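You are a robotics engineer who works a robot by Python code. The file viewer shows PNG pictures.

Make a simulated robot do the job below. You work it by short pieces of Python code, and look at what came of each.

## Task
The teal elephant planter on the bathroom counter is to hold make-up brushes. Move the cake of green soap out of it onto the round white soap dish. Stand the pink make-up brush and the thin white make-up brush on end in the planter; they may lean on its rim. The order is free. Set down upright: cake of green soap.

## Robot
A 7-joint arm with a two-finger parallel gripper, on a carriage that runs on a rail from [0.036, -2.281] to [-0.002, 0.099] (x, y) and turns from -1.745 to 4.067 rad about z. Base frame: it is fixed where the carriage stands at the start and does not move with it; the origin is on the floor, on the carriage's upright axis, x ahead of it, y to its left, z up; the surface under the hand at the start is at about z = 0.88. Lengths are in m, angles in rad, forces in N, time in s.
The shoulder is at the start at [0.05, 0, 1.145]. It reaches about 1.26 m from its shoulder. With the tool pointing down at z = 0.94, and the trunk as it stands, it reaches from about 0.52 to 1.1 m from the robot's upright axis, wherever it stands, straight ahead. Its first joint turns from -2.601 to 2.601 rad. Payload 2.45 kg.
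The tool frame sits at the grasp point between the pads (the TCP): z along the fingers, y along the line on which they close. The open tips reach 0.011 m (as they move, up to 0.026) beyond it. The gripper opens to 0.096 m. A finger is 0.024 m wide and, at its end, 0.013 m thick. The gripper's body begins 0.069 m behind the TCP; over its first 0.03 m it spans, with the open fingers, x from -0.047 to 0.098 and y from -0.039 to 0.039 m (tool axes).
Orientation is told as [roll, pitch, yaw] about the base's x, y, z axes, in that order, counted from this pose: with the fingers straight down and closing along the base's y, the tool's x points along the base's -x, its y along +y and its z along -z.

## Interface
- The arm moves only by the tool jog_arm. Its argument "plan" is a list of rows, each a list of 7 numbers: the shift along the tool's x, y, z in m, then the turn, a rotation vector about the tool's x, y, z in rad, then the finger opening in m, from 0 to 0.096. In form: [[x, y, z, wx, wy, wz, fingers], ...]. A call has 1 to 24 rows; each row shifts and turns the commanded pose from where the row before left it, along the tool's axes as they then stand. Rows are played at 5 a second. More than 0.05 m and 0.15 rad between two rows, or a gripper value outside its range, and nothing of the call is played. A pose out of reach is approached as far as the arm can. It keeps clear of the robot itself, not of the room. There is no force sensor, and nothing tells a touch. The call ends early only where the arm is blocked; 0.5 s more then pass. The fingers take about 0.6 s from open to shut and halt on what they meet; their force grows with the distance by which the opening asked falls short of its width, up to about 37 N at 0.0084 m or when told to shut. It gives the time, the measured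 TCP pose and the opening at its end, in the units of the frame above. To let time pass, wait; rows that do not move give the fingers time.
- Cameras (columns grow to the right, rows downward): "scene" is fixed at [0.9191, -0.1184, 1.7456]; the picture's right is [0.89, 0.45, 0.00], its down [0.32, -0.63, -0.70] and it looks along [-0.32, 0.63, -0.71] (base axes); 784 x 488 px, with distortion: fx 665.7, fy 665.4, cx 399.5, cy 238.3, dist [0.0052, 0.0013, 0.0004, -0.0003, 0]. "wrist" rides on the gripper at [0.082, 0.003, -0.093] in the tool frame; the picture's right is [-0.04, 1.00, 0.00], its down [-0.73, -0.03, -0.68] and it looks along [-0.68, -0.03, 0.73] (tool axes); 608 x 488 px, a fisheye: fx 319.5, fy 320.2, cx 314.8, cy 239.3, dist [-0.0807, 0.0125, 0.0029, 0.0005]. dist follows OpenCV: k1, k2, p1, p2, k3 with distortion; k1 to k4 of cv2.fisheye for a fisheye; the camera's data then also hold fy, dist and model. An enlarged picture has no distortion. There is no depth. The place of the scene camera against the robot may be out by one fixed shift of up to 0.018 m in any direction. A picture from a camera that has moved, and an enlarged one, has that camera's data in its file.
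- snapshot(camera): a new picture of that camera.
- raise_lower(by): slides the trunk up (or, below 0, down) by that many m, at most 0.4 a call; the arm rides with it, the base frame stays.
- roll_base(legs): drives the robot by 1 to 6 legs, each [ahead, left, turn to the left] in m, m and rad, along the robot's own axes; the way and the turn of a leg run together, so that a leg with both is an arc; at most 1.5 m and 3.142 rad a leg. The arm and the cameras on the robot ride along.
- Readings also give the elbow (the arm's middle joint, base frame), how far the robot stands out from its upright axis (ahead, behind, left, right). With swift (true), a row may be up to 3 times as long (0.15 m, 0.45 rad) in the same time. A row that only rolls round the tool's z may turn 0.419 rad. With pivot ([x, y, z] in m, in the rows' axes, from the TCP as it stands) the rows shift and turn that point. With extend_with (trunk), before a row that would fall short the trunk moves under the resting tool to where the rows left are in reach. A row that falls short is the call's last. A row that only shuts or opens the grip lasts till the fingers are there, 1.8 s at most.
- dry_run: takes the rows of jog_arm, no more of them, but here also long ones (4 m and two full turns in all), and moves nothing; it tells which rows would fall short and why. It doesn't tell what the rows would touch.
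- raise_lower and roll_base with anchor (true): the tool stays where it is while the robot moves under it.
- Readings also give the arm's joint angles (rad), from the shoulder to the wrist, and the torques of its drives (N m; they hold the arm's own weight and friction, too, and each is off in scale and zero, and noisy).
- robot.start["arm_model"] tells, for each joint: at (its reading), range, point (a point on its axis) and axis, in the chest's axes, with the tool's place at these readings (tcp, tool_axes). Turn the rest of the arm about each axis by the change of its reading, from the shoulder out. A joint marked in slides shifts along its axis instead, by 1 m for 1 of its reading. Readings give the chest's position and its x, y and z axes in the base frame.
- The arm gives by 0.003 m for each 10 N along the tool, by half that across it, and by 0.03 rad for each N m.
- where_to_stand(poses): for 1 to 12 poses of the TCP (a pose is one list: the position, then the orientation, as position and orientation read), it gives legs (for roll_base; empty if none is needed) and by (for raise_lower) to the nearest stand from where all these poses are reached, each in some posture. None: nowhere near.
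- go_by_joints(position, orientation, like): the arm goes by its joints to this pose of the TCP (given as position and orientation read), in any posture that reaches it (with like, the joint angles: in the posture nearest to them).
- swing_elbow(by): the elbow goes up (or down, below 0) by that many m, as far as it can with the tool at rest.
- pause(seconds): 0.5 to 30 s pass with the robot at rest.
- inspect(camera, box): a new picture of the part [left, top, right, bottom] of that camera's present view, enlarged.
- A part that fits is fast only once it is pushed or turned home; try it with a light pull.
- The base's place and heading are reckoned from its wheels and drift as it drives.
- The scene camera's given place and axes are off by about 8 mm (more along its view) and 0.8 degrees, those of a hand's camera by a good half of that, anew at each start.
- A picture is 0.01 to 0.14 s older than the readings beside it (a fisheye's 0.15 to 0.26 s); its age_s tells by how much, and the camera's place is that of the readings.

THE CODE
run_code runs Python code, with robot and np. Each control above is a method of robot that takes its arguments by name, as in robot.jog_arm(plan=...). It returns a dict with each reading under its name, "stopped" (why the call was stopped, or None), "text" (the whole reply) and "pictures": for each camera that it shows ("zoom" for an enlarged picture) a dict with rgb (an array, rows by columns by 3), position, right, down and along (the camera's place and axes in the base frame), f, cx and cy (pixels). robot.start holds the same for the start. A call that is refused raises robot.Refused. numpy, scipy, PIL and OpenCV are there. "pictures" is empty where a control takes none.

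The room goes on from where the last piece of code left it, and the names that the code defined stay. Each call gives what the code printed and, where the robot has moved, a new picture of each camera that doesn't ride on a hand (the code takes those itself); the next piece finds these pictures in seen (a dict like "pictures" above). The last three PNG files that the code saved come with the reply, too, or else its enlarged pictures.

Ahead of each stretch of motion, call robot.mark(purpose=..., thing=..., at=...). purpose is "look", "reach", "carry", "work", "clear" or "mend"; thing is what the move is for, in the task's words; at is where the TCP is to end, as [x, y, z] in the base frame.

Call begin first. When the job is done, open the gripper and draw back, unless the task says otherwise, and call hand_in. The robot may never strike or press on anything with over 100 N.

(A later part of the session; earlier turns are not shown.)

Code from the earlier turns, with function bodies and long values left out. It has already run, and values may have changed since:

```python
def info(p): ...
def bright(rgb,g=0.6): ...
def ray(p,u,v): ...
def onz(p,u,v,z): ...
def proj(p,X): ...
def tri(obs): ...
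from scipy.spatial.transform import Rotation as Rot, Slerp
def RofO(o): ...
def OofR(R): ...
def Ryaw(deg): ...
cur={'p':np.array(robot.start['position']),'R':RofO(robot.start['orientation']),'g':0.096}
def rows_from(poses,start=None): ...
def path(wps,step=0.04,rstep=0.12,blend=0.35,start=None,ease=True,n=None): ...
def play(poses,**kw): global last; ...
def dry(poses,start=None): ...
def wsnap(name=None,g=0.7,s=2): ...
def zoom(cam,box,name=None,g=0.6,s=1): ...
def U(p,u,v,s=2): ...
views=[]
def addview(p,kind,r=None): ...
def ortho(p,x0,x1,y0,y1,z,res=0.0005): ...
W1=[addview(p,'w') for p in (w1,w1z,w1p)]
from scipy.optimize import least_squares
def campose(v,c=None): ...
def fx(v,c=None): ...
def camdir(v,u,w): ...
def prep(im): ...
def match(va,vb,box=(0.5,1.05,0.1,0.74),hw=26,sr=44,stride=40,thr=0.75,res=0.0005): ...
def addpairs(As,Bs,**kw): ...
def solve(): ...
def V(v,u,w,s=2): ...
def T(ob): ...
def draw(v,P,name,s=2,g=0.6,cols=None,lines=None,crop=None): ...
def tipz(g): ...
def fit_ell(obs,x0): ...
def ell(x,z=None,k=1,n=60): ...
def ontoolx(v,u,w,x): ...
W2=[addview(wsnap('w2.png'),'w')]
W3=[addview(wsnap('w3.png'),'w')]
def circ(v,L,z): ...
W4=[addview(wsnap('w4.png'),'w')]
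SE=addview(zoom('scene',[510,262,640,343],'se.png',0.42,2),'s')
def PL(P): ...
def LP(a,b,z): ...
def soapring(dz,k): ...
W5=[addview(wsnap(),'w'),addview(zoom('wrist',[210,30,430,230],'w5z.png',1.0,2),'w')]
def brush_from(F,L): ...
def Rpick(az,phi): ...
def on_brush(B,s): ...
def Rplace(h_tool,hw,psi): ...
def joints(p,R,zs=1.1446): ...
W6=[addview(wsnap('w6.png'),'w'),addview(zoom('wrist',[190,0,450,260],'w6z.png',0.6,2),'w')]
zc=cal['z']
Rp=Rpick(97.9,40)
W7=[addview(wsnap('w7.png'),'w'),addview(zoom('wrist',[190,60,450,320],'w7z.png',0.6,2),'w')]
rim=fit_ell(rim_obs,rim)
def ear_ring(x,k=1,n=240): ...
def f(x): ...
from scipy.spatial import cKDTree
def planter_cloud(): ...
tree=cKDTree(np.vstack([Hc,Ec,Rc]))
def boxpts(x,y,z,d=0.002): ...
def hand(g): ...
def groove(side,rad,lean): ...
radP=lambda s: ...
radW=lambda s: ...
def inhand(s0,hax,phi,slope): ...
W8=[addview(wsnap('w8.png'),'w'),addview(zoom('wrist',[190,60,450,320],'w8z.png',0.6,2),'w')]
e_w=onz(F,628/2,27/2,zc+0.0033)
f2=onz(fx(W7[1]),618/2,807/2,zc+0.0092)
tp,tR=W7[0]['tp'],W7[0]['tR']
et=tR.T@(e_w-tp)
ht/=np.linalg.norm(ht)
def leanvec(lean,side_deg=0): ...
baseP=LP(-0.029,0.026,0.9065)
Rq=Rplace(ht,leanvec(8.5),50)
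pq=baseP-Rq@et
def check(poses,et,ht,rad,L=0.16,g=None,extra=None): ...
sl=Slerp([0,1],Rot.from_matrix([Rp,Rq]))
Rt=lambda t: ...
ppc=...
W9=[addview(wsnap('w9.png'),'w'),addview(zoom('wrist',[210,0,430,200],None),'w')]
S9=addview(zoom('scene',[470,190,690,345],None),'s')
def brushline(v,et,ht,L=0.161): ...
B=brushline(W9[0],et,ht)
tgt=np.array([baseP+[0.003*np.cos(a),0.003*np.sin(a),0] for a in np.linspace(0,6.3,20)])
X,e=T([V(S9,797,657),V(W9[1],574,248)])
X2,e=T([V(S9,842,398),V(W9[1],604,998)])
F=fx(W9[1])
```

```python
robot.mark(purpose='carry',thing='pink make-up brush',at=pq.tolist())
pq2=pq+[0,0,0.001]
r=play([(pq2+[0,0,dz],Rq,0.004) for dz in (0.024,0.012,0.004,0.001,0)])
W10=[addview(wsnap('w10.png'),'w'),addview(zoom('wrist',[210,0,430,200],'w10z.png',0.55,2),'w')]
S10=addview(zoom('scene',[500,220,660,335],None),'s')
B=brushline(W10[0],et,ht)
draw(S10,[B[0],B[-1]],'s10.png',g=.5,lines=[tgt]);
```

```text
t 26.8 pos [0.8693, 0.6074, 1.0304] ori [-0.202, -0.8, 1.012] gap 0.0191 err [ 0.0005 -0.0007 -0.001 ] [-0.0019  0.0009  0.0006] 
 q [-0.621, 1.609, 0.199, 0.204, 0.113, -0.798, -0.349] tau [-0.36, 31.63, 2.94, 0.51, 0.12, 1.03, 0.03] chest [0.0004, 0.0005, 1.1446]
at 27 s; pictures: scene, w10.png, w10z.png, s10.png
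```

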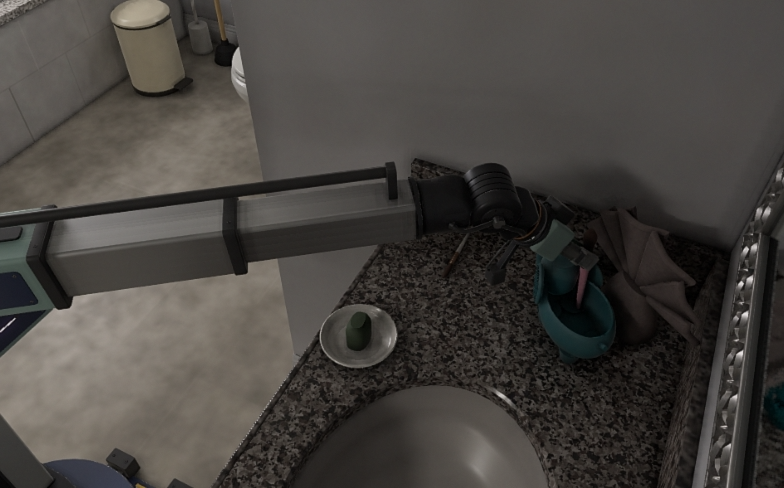

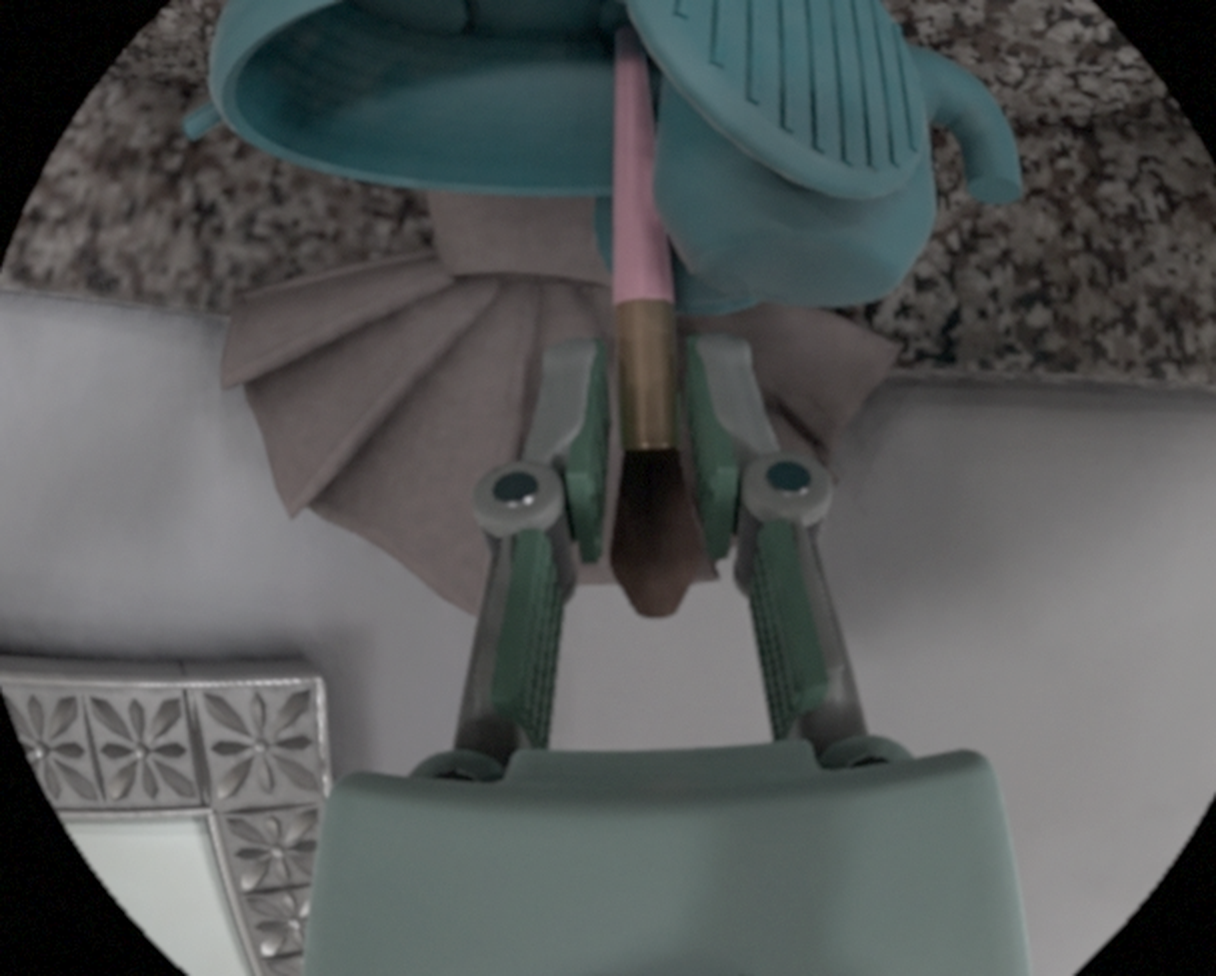

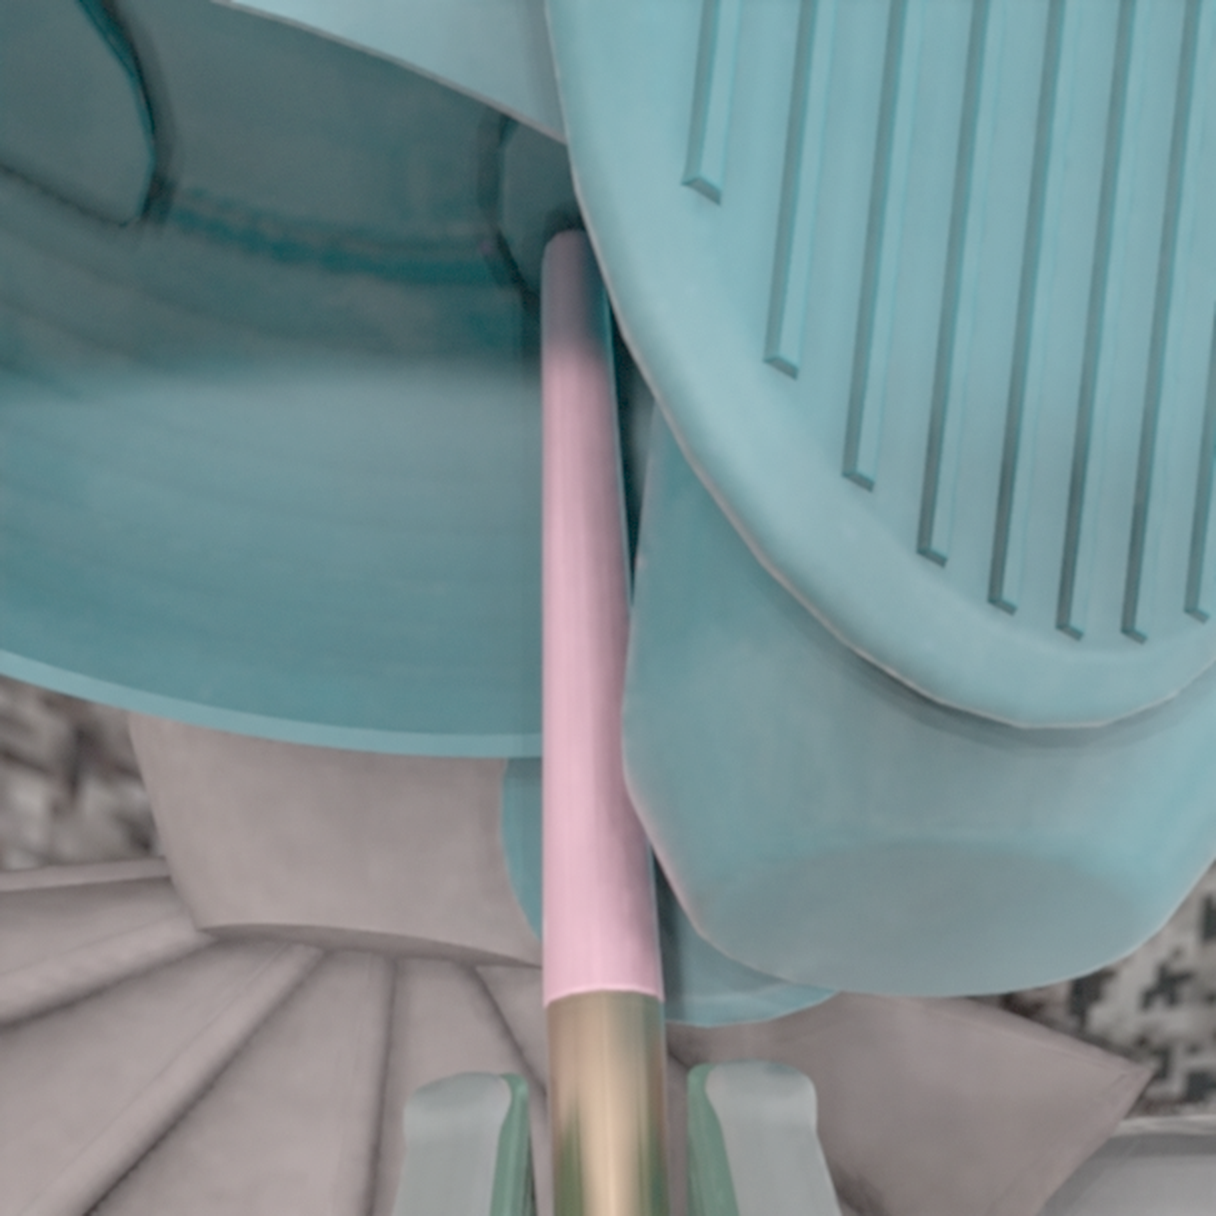

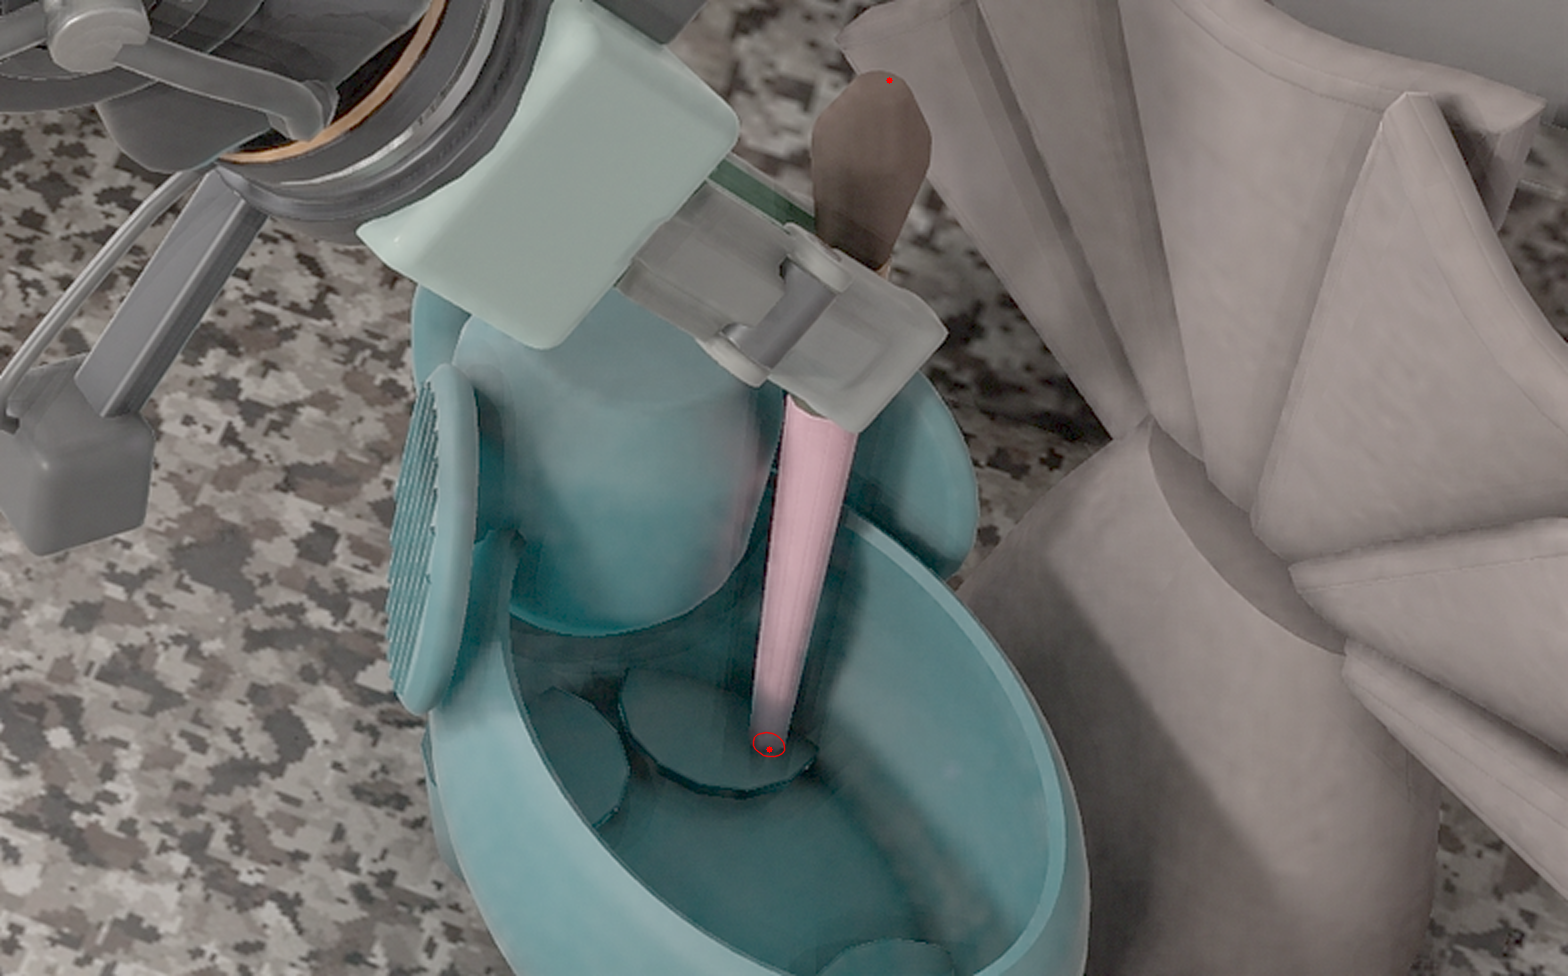

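```python
def refit_wrist(v,feats,rimpts):
    F=fx(v); o0=np.array(F['position'])
    def f(x):
        r=[]
        for (u,w),X in feats:
            _,d=ray(F,(u+.5)/2-.5,(w+.5)/2-.5); e=X-(o0+x); r+=list((e-d*(d@e))/0.0006)
        for u,w in rimpts:
            _,d=ray(F,(u+.5)/2-.5,(w+.5)/2-.5); P=o0+x+d*(rim[2]-(o0+x)[2])/d[2]; a,b,_=PL(P); k=np.hypot(a/rim[3],b/rim[4]); r.append((k-1)*np.hypot(a,b)/k/0.001)
        return np.r_[r,x/0.0015]
    s=least_squares(f,np.zeros(3)); print('shift',s.x,'res',np.round(s.fun,1)); F=dict(F); F['position']=o0+s.x; return F
legF=T([V(SE,891,556),V(W2[1],868,380)])[0]; legR=T([V(SE,1078,845),V(W2[1],838,768)])[0]; print(PL(legF),PL(legR))
F10=refit_wrist(W10[1],[((527,292),legF),((130,225),legR)],[(100,685),(300,724),(500,735)])
X,e=tri([(fx(S10),769/2,740/2),(F10,574/2,250/2)]); print(PL(X),e)
zz=zoom('scene',[560,280,600,325],'zz.png',0.4,2)
```

```text
[-0.025   0.0343  0.9072] [0.0254 0.0347 0.9067]
shift [-0.0013  0.     -0.0008] res [-0.9  1.6  0.4  1.1 -1.4  0.6  0.9  0.2 -0.3 -0.9  0.  -0.5]
[-0.0292  0.0261  0.9077] [0.0002, 0.0002]
at 27 s; pictures: zz.png
```

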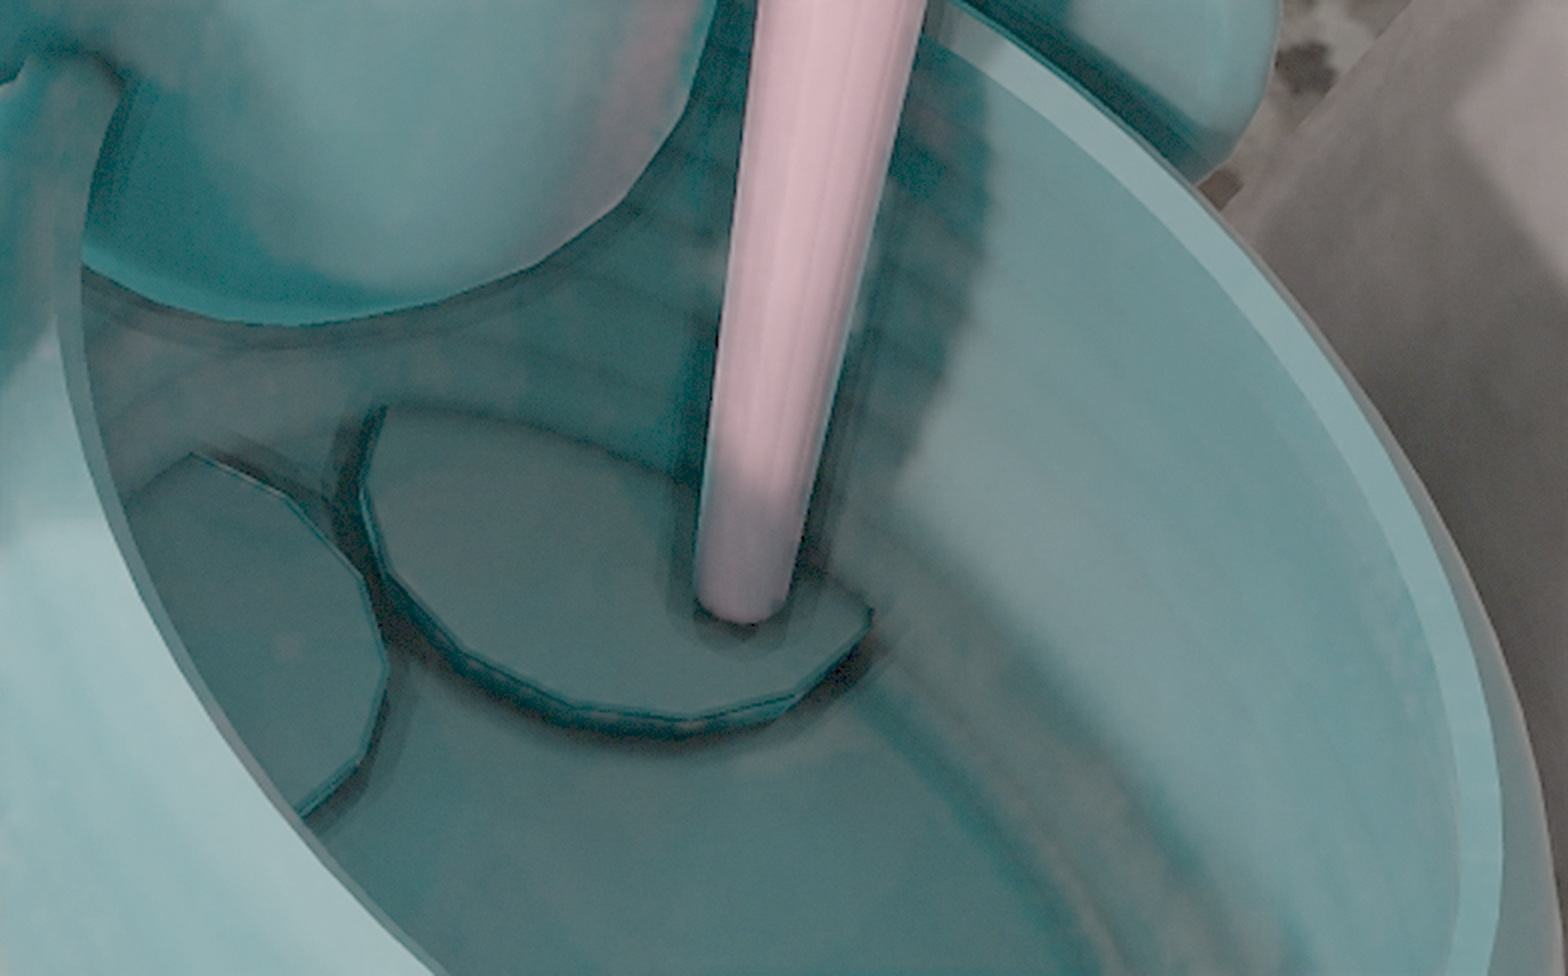

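```python
robot.mark(purpose='clear',thing='pink make-up brush',at=(pq2-[0,0,0.0007]).tolist())
pq3=pq2-[0,0,0.0007]
r=play([(pq3,Rq,0.004),(pq3,Rq,0.022),(pq3,Rq,0.032)])
W11=[addview(wsnap('w11.png'),'w')]
S11=addview(zoom('scene',[500,220,660,335],'s11.png',0.5,2),'s')
```

```text
t 28.1 pos [0.8687, 0.6073, 1.0291] ori [-0.204, -0.8, 1.012] gap 0.0316 err [-0.0001 -0.0008 -0.0016] [-0.0027 -0.0003 -0.0009] 
 q [-0.621, 1.609, 0.199, 0.204, 0.113, -0.796, -0.349] tau [-0.33, 32.04, 3.04, 0.28, 0.17, 0.99, 0.06] chest [0.0004, 0.0005, 1.1446]
at 28 s; pictures: scene, w11.png, s11.png
```

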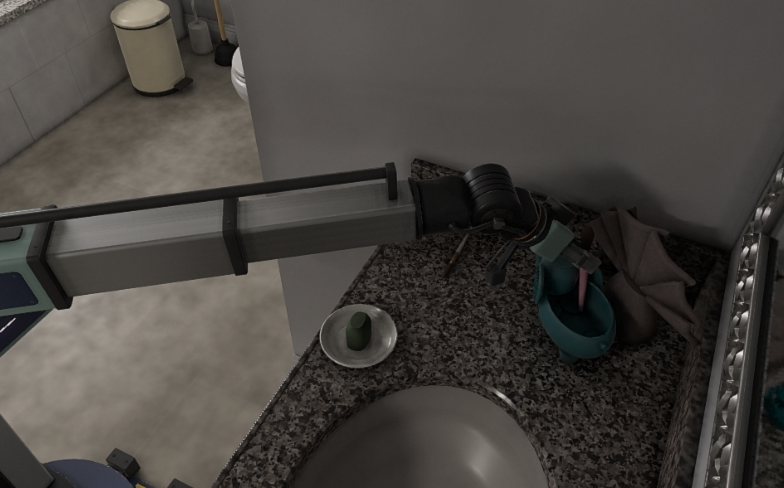

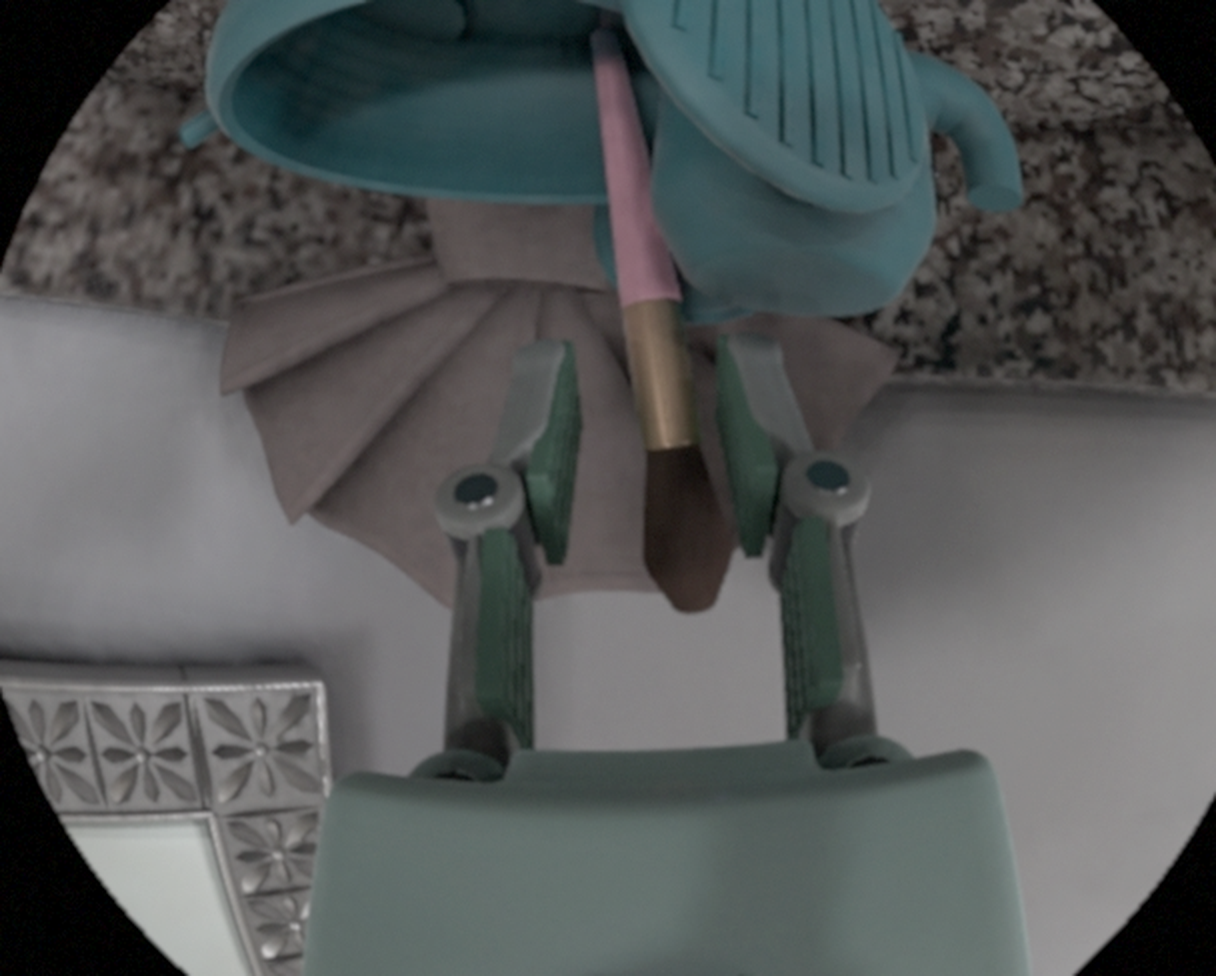

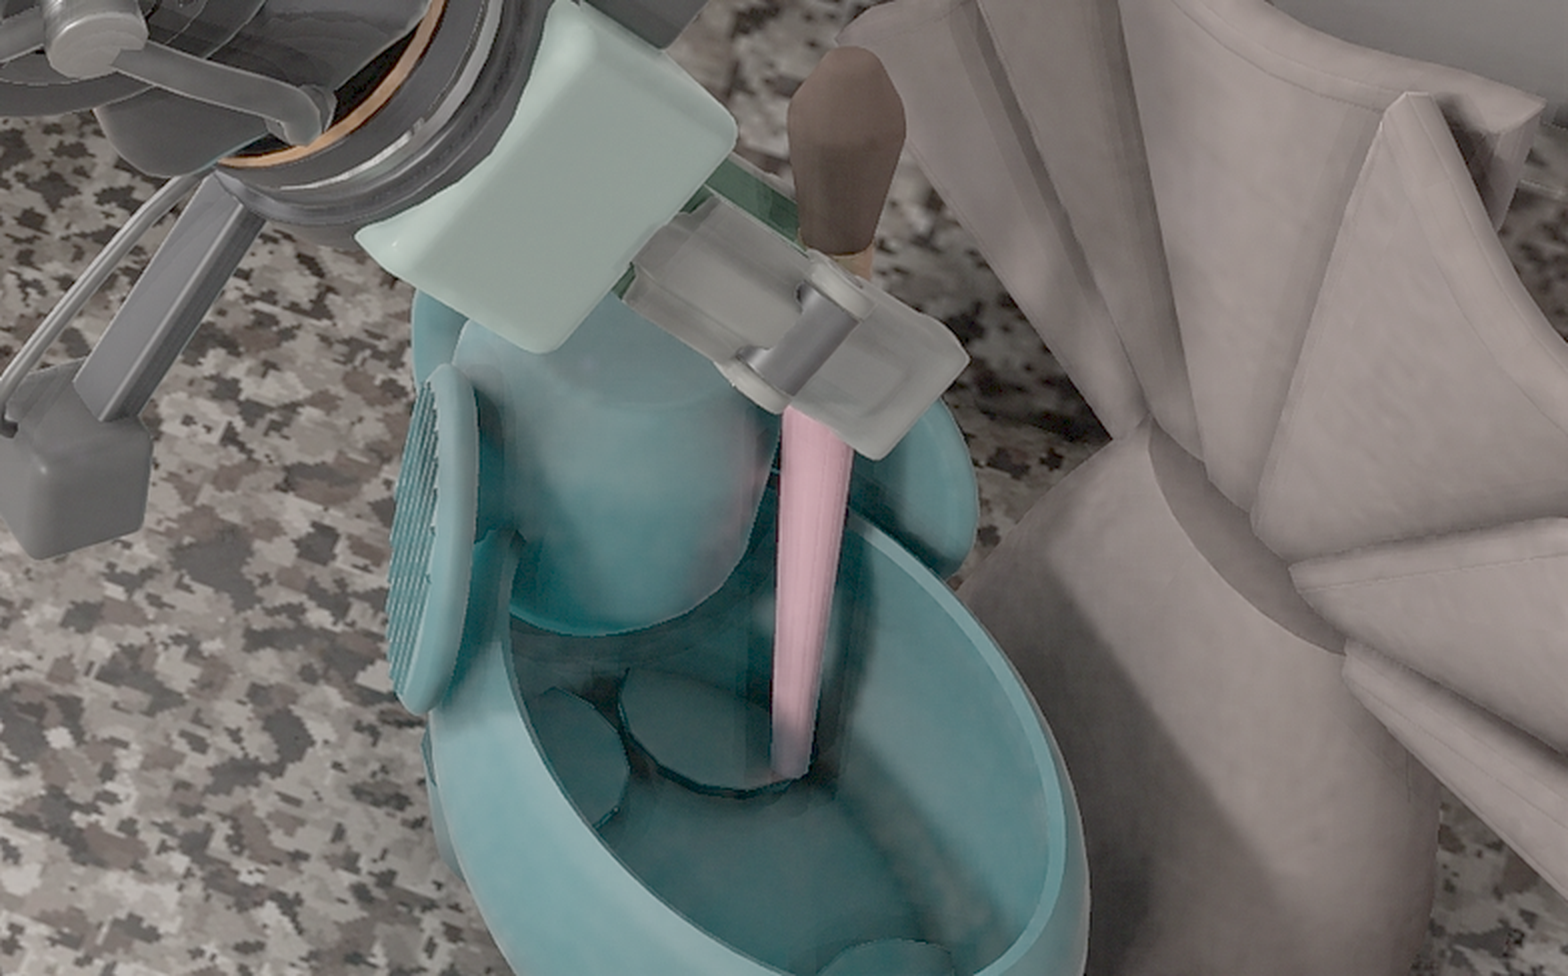

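```python
W11+= [addview(zoom('wrist',[210,0,430,200],'w11z.png',0.5,2),'w'),addview(zoom('wrist',[270,150,390,310],'w11zz.png',0.6,2),'w')]
zz2=addview(zoom('scene',[560,280,600,325],'zz.png',0.4,2),'s')
```

```text
at 28 s; pictures: w11z.png, w11zz.png, zz.png
```

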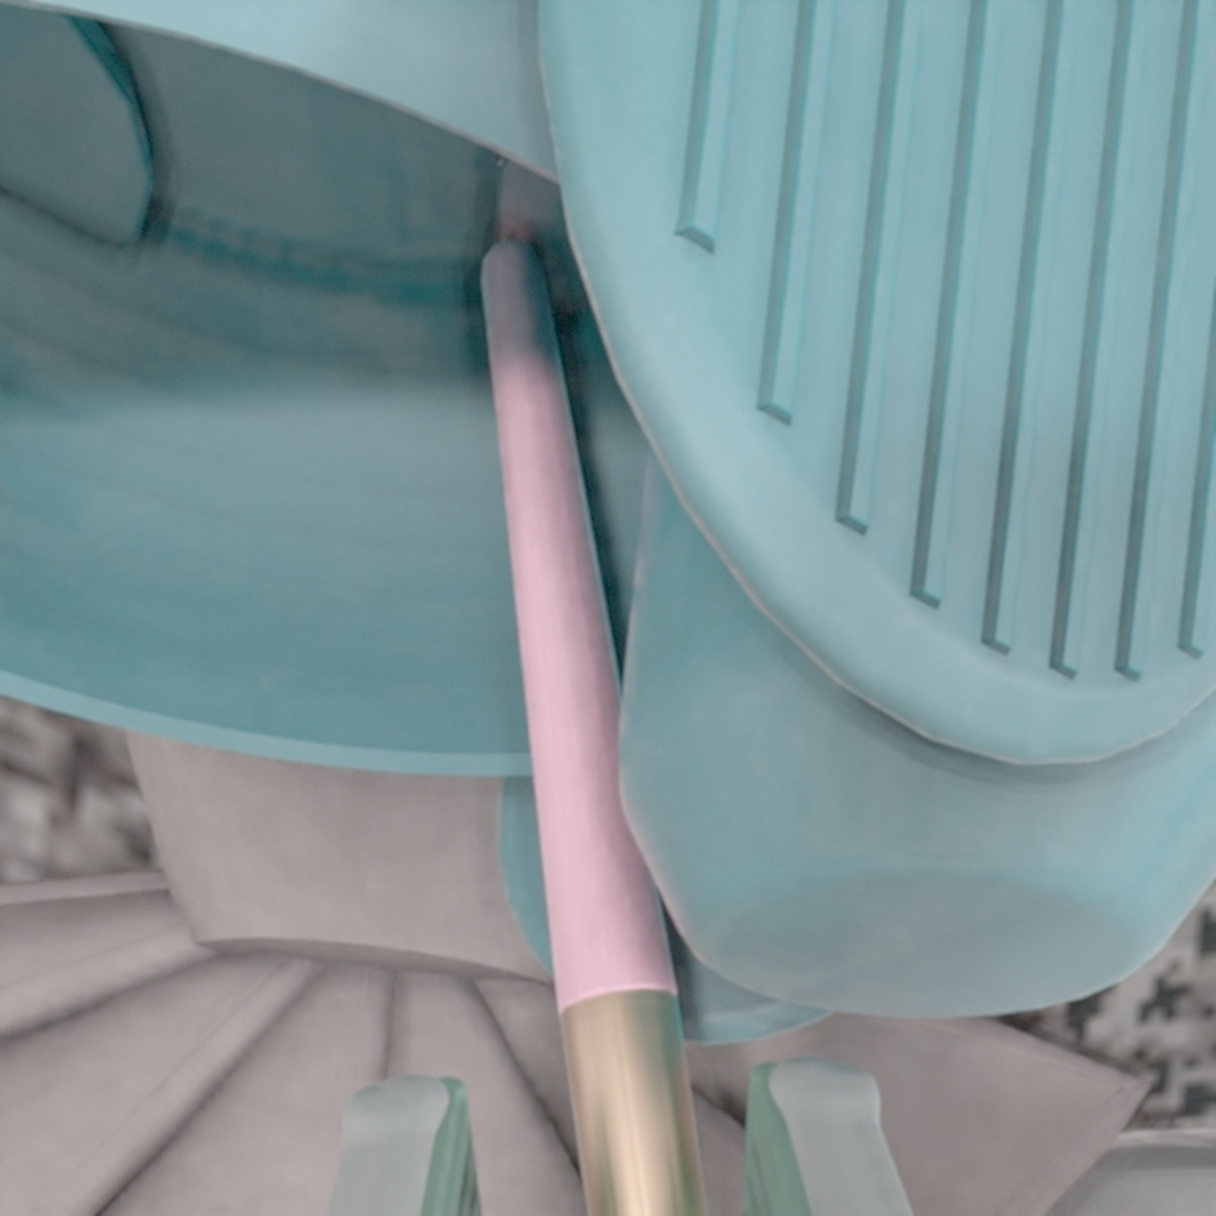

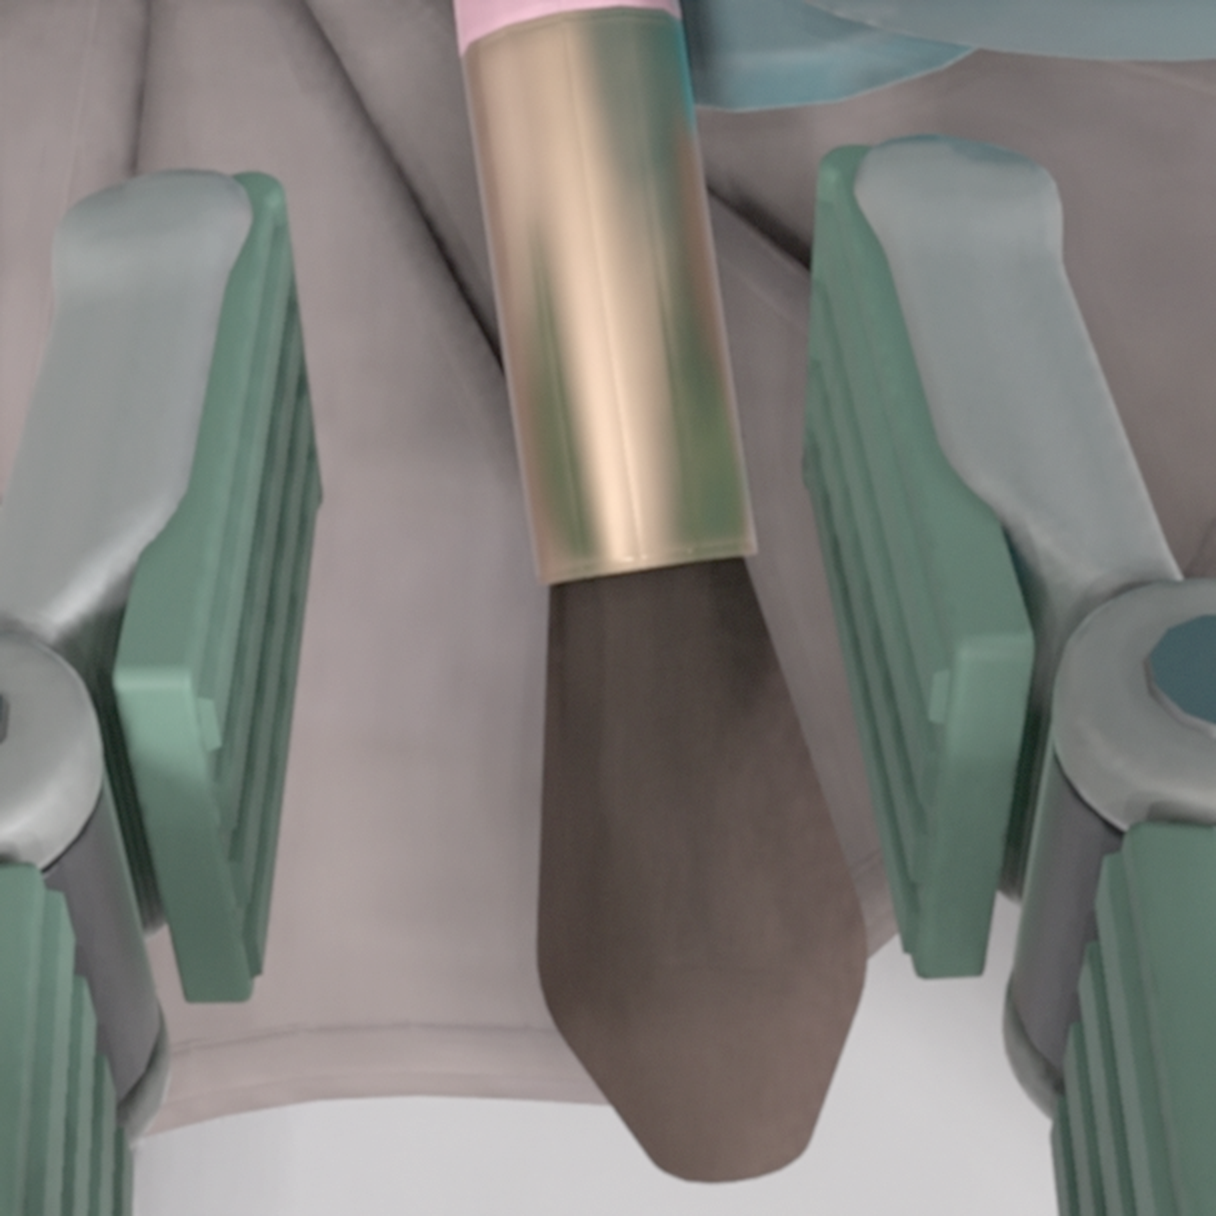

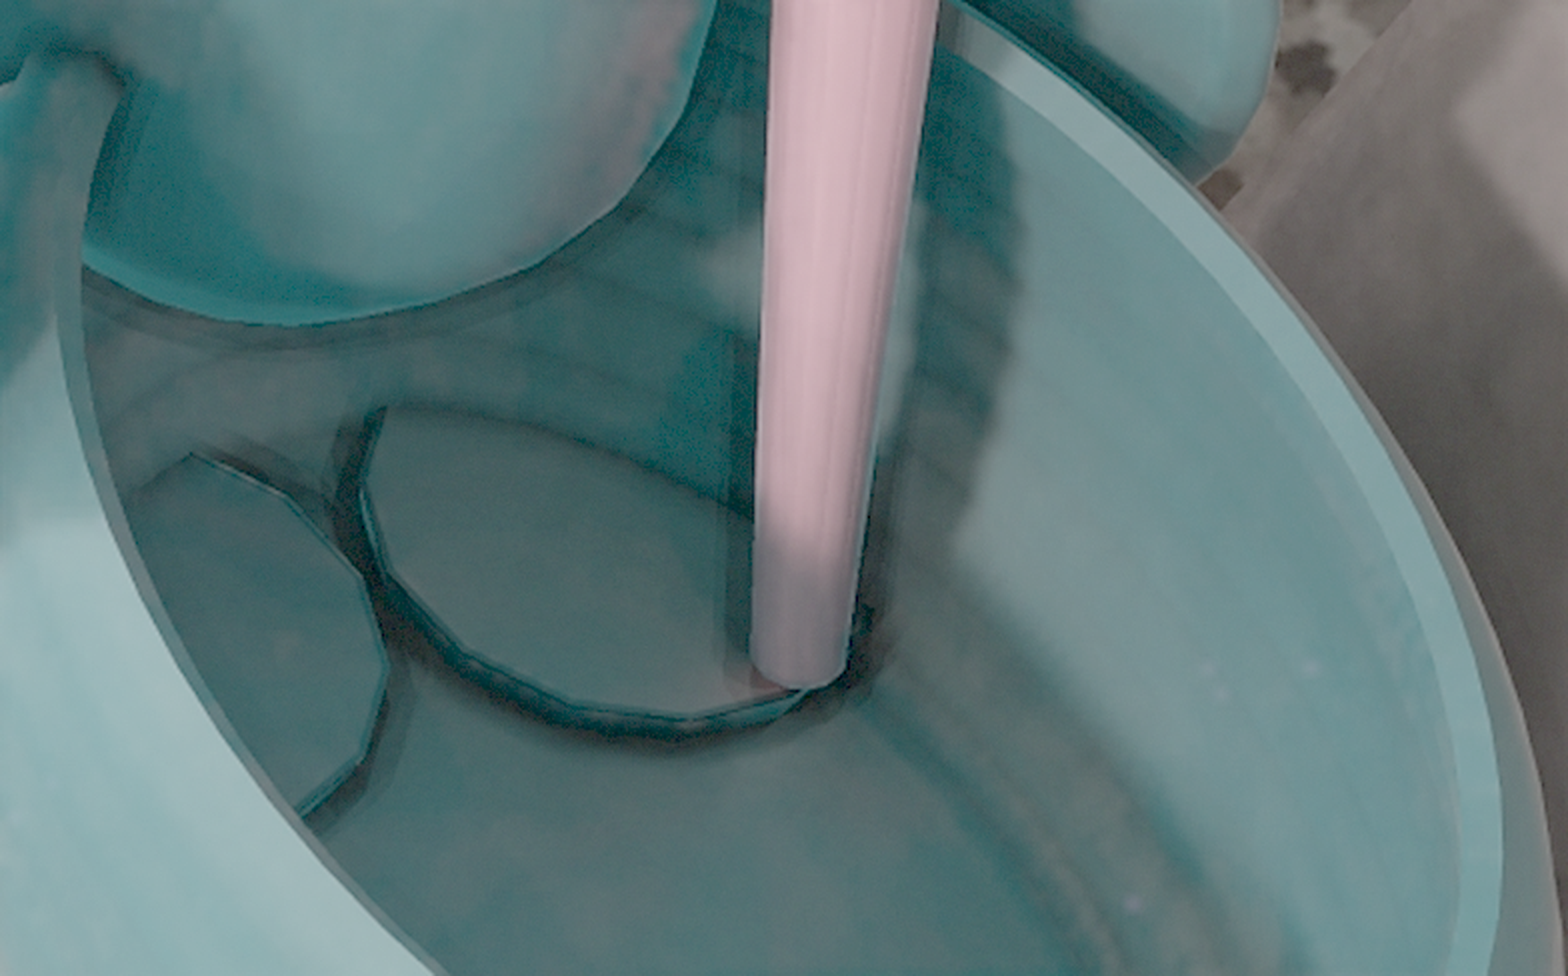

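```python
robot.mark(purpose='clear',thing='pink make-up brush',at=pq3.tolist())
r=play([(pq3,Rq,0.040)])
W12=[addview(wsnap(),'w'),addview(zoom('wrist',[210,0,430,200],'w12z.png',0.5,2),'w'),addview(zoom('wrist',[270,150,390,310],'w12zz.png',0.6,2),'w')]
zz3=addview(zoom('scene',[560,280,600,325],'zz.png',0.4,2),'s')
```

```text
t 28.8 pos [0.8691, 0.6083, 1.03] ori [-0.204, -0.8, 1.012] gap 0.0395 err [ 0.0003  0.0002 -0.0007] [-0.0027 -0.0003 -0.0009] 
 q [-0.621, 1.609, 0.199, 0.204, 0.113, -0.796, -0.351] tau [-0.36, 31.87, 3.32, 0.21, 0.19, 1.04, 0.12] chest [0.0004, 0.0005, 1.1446]
at 29 s; pictures: scene, w12z.png, w12zz.png, zz.png
```

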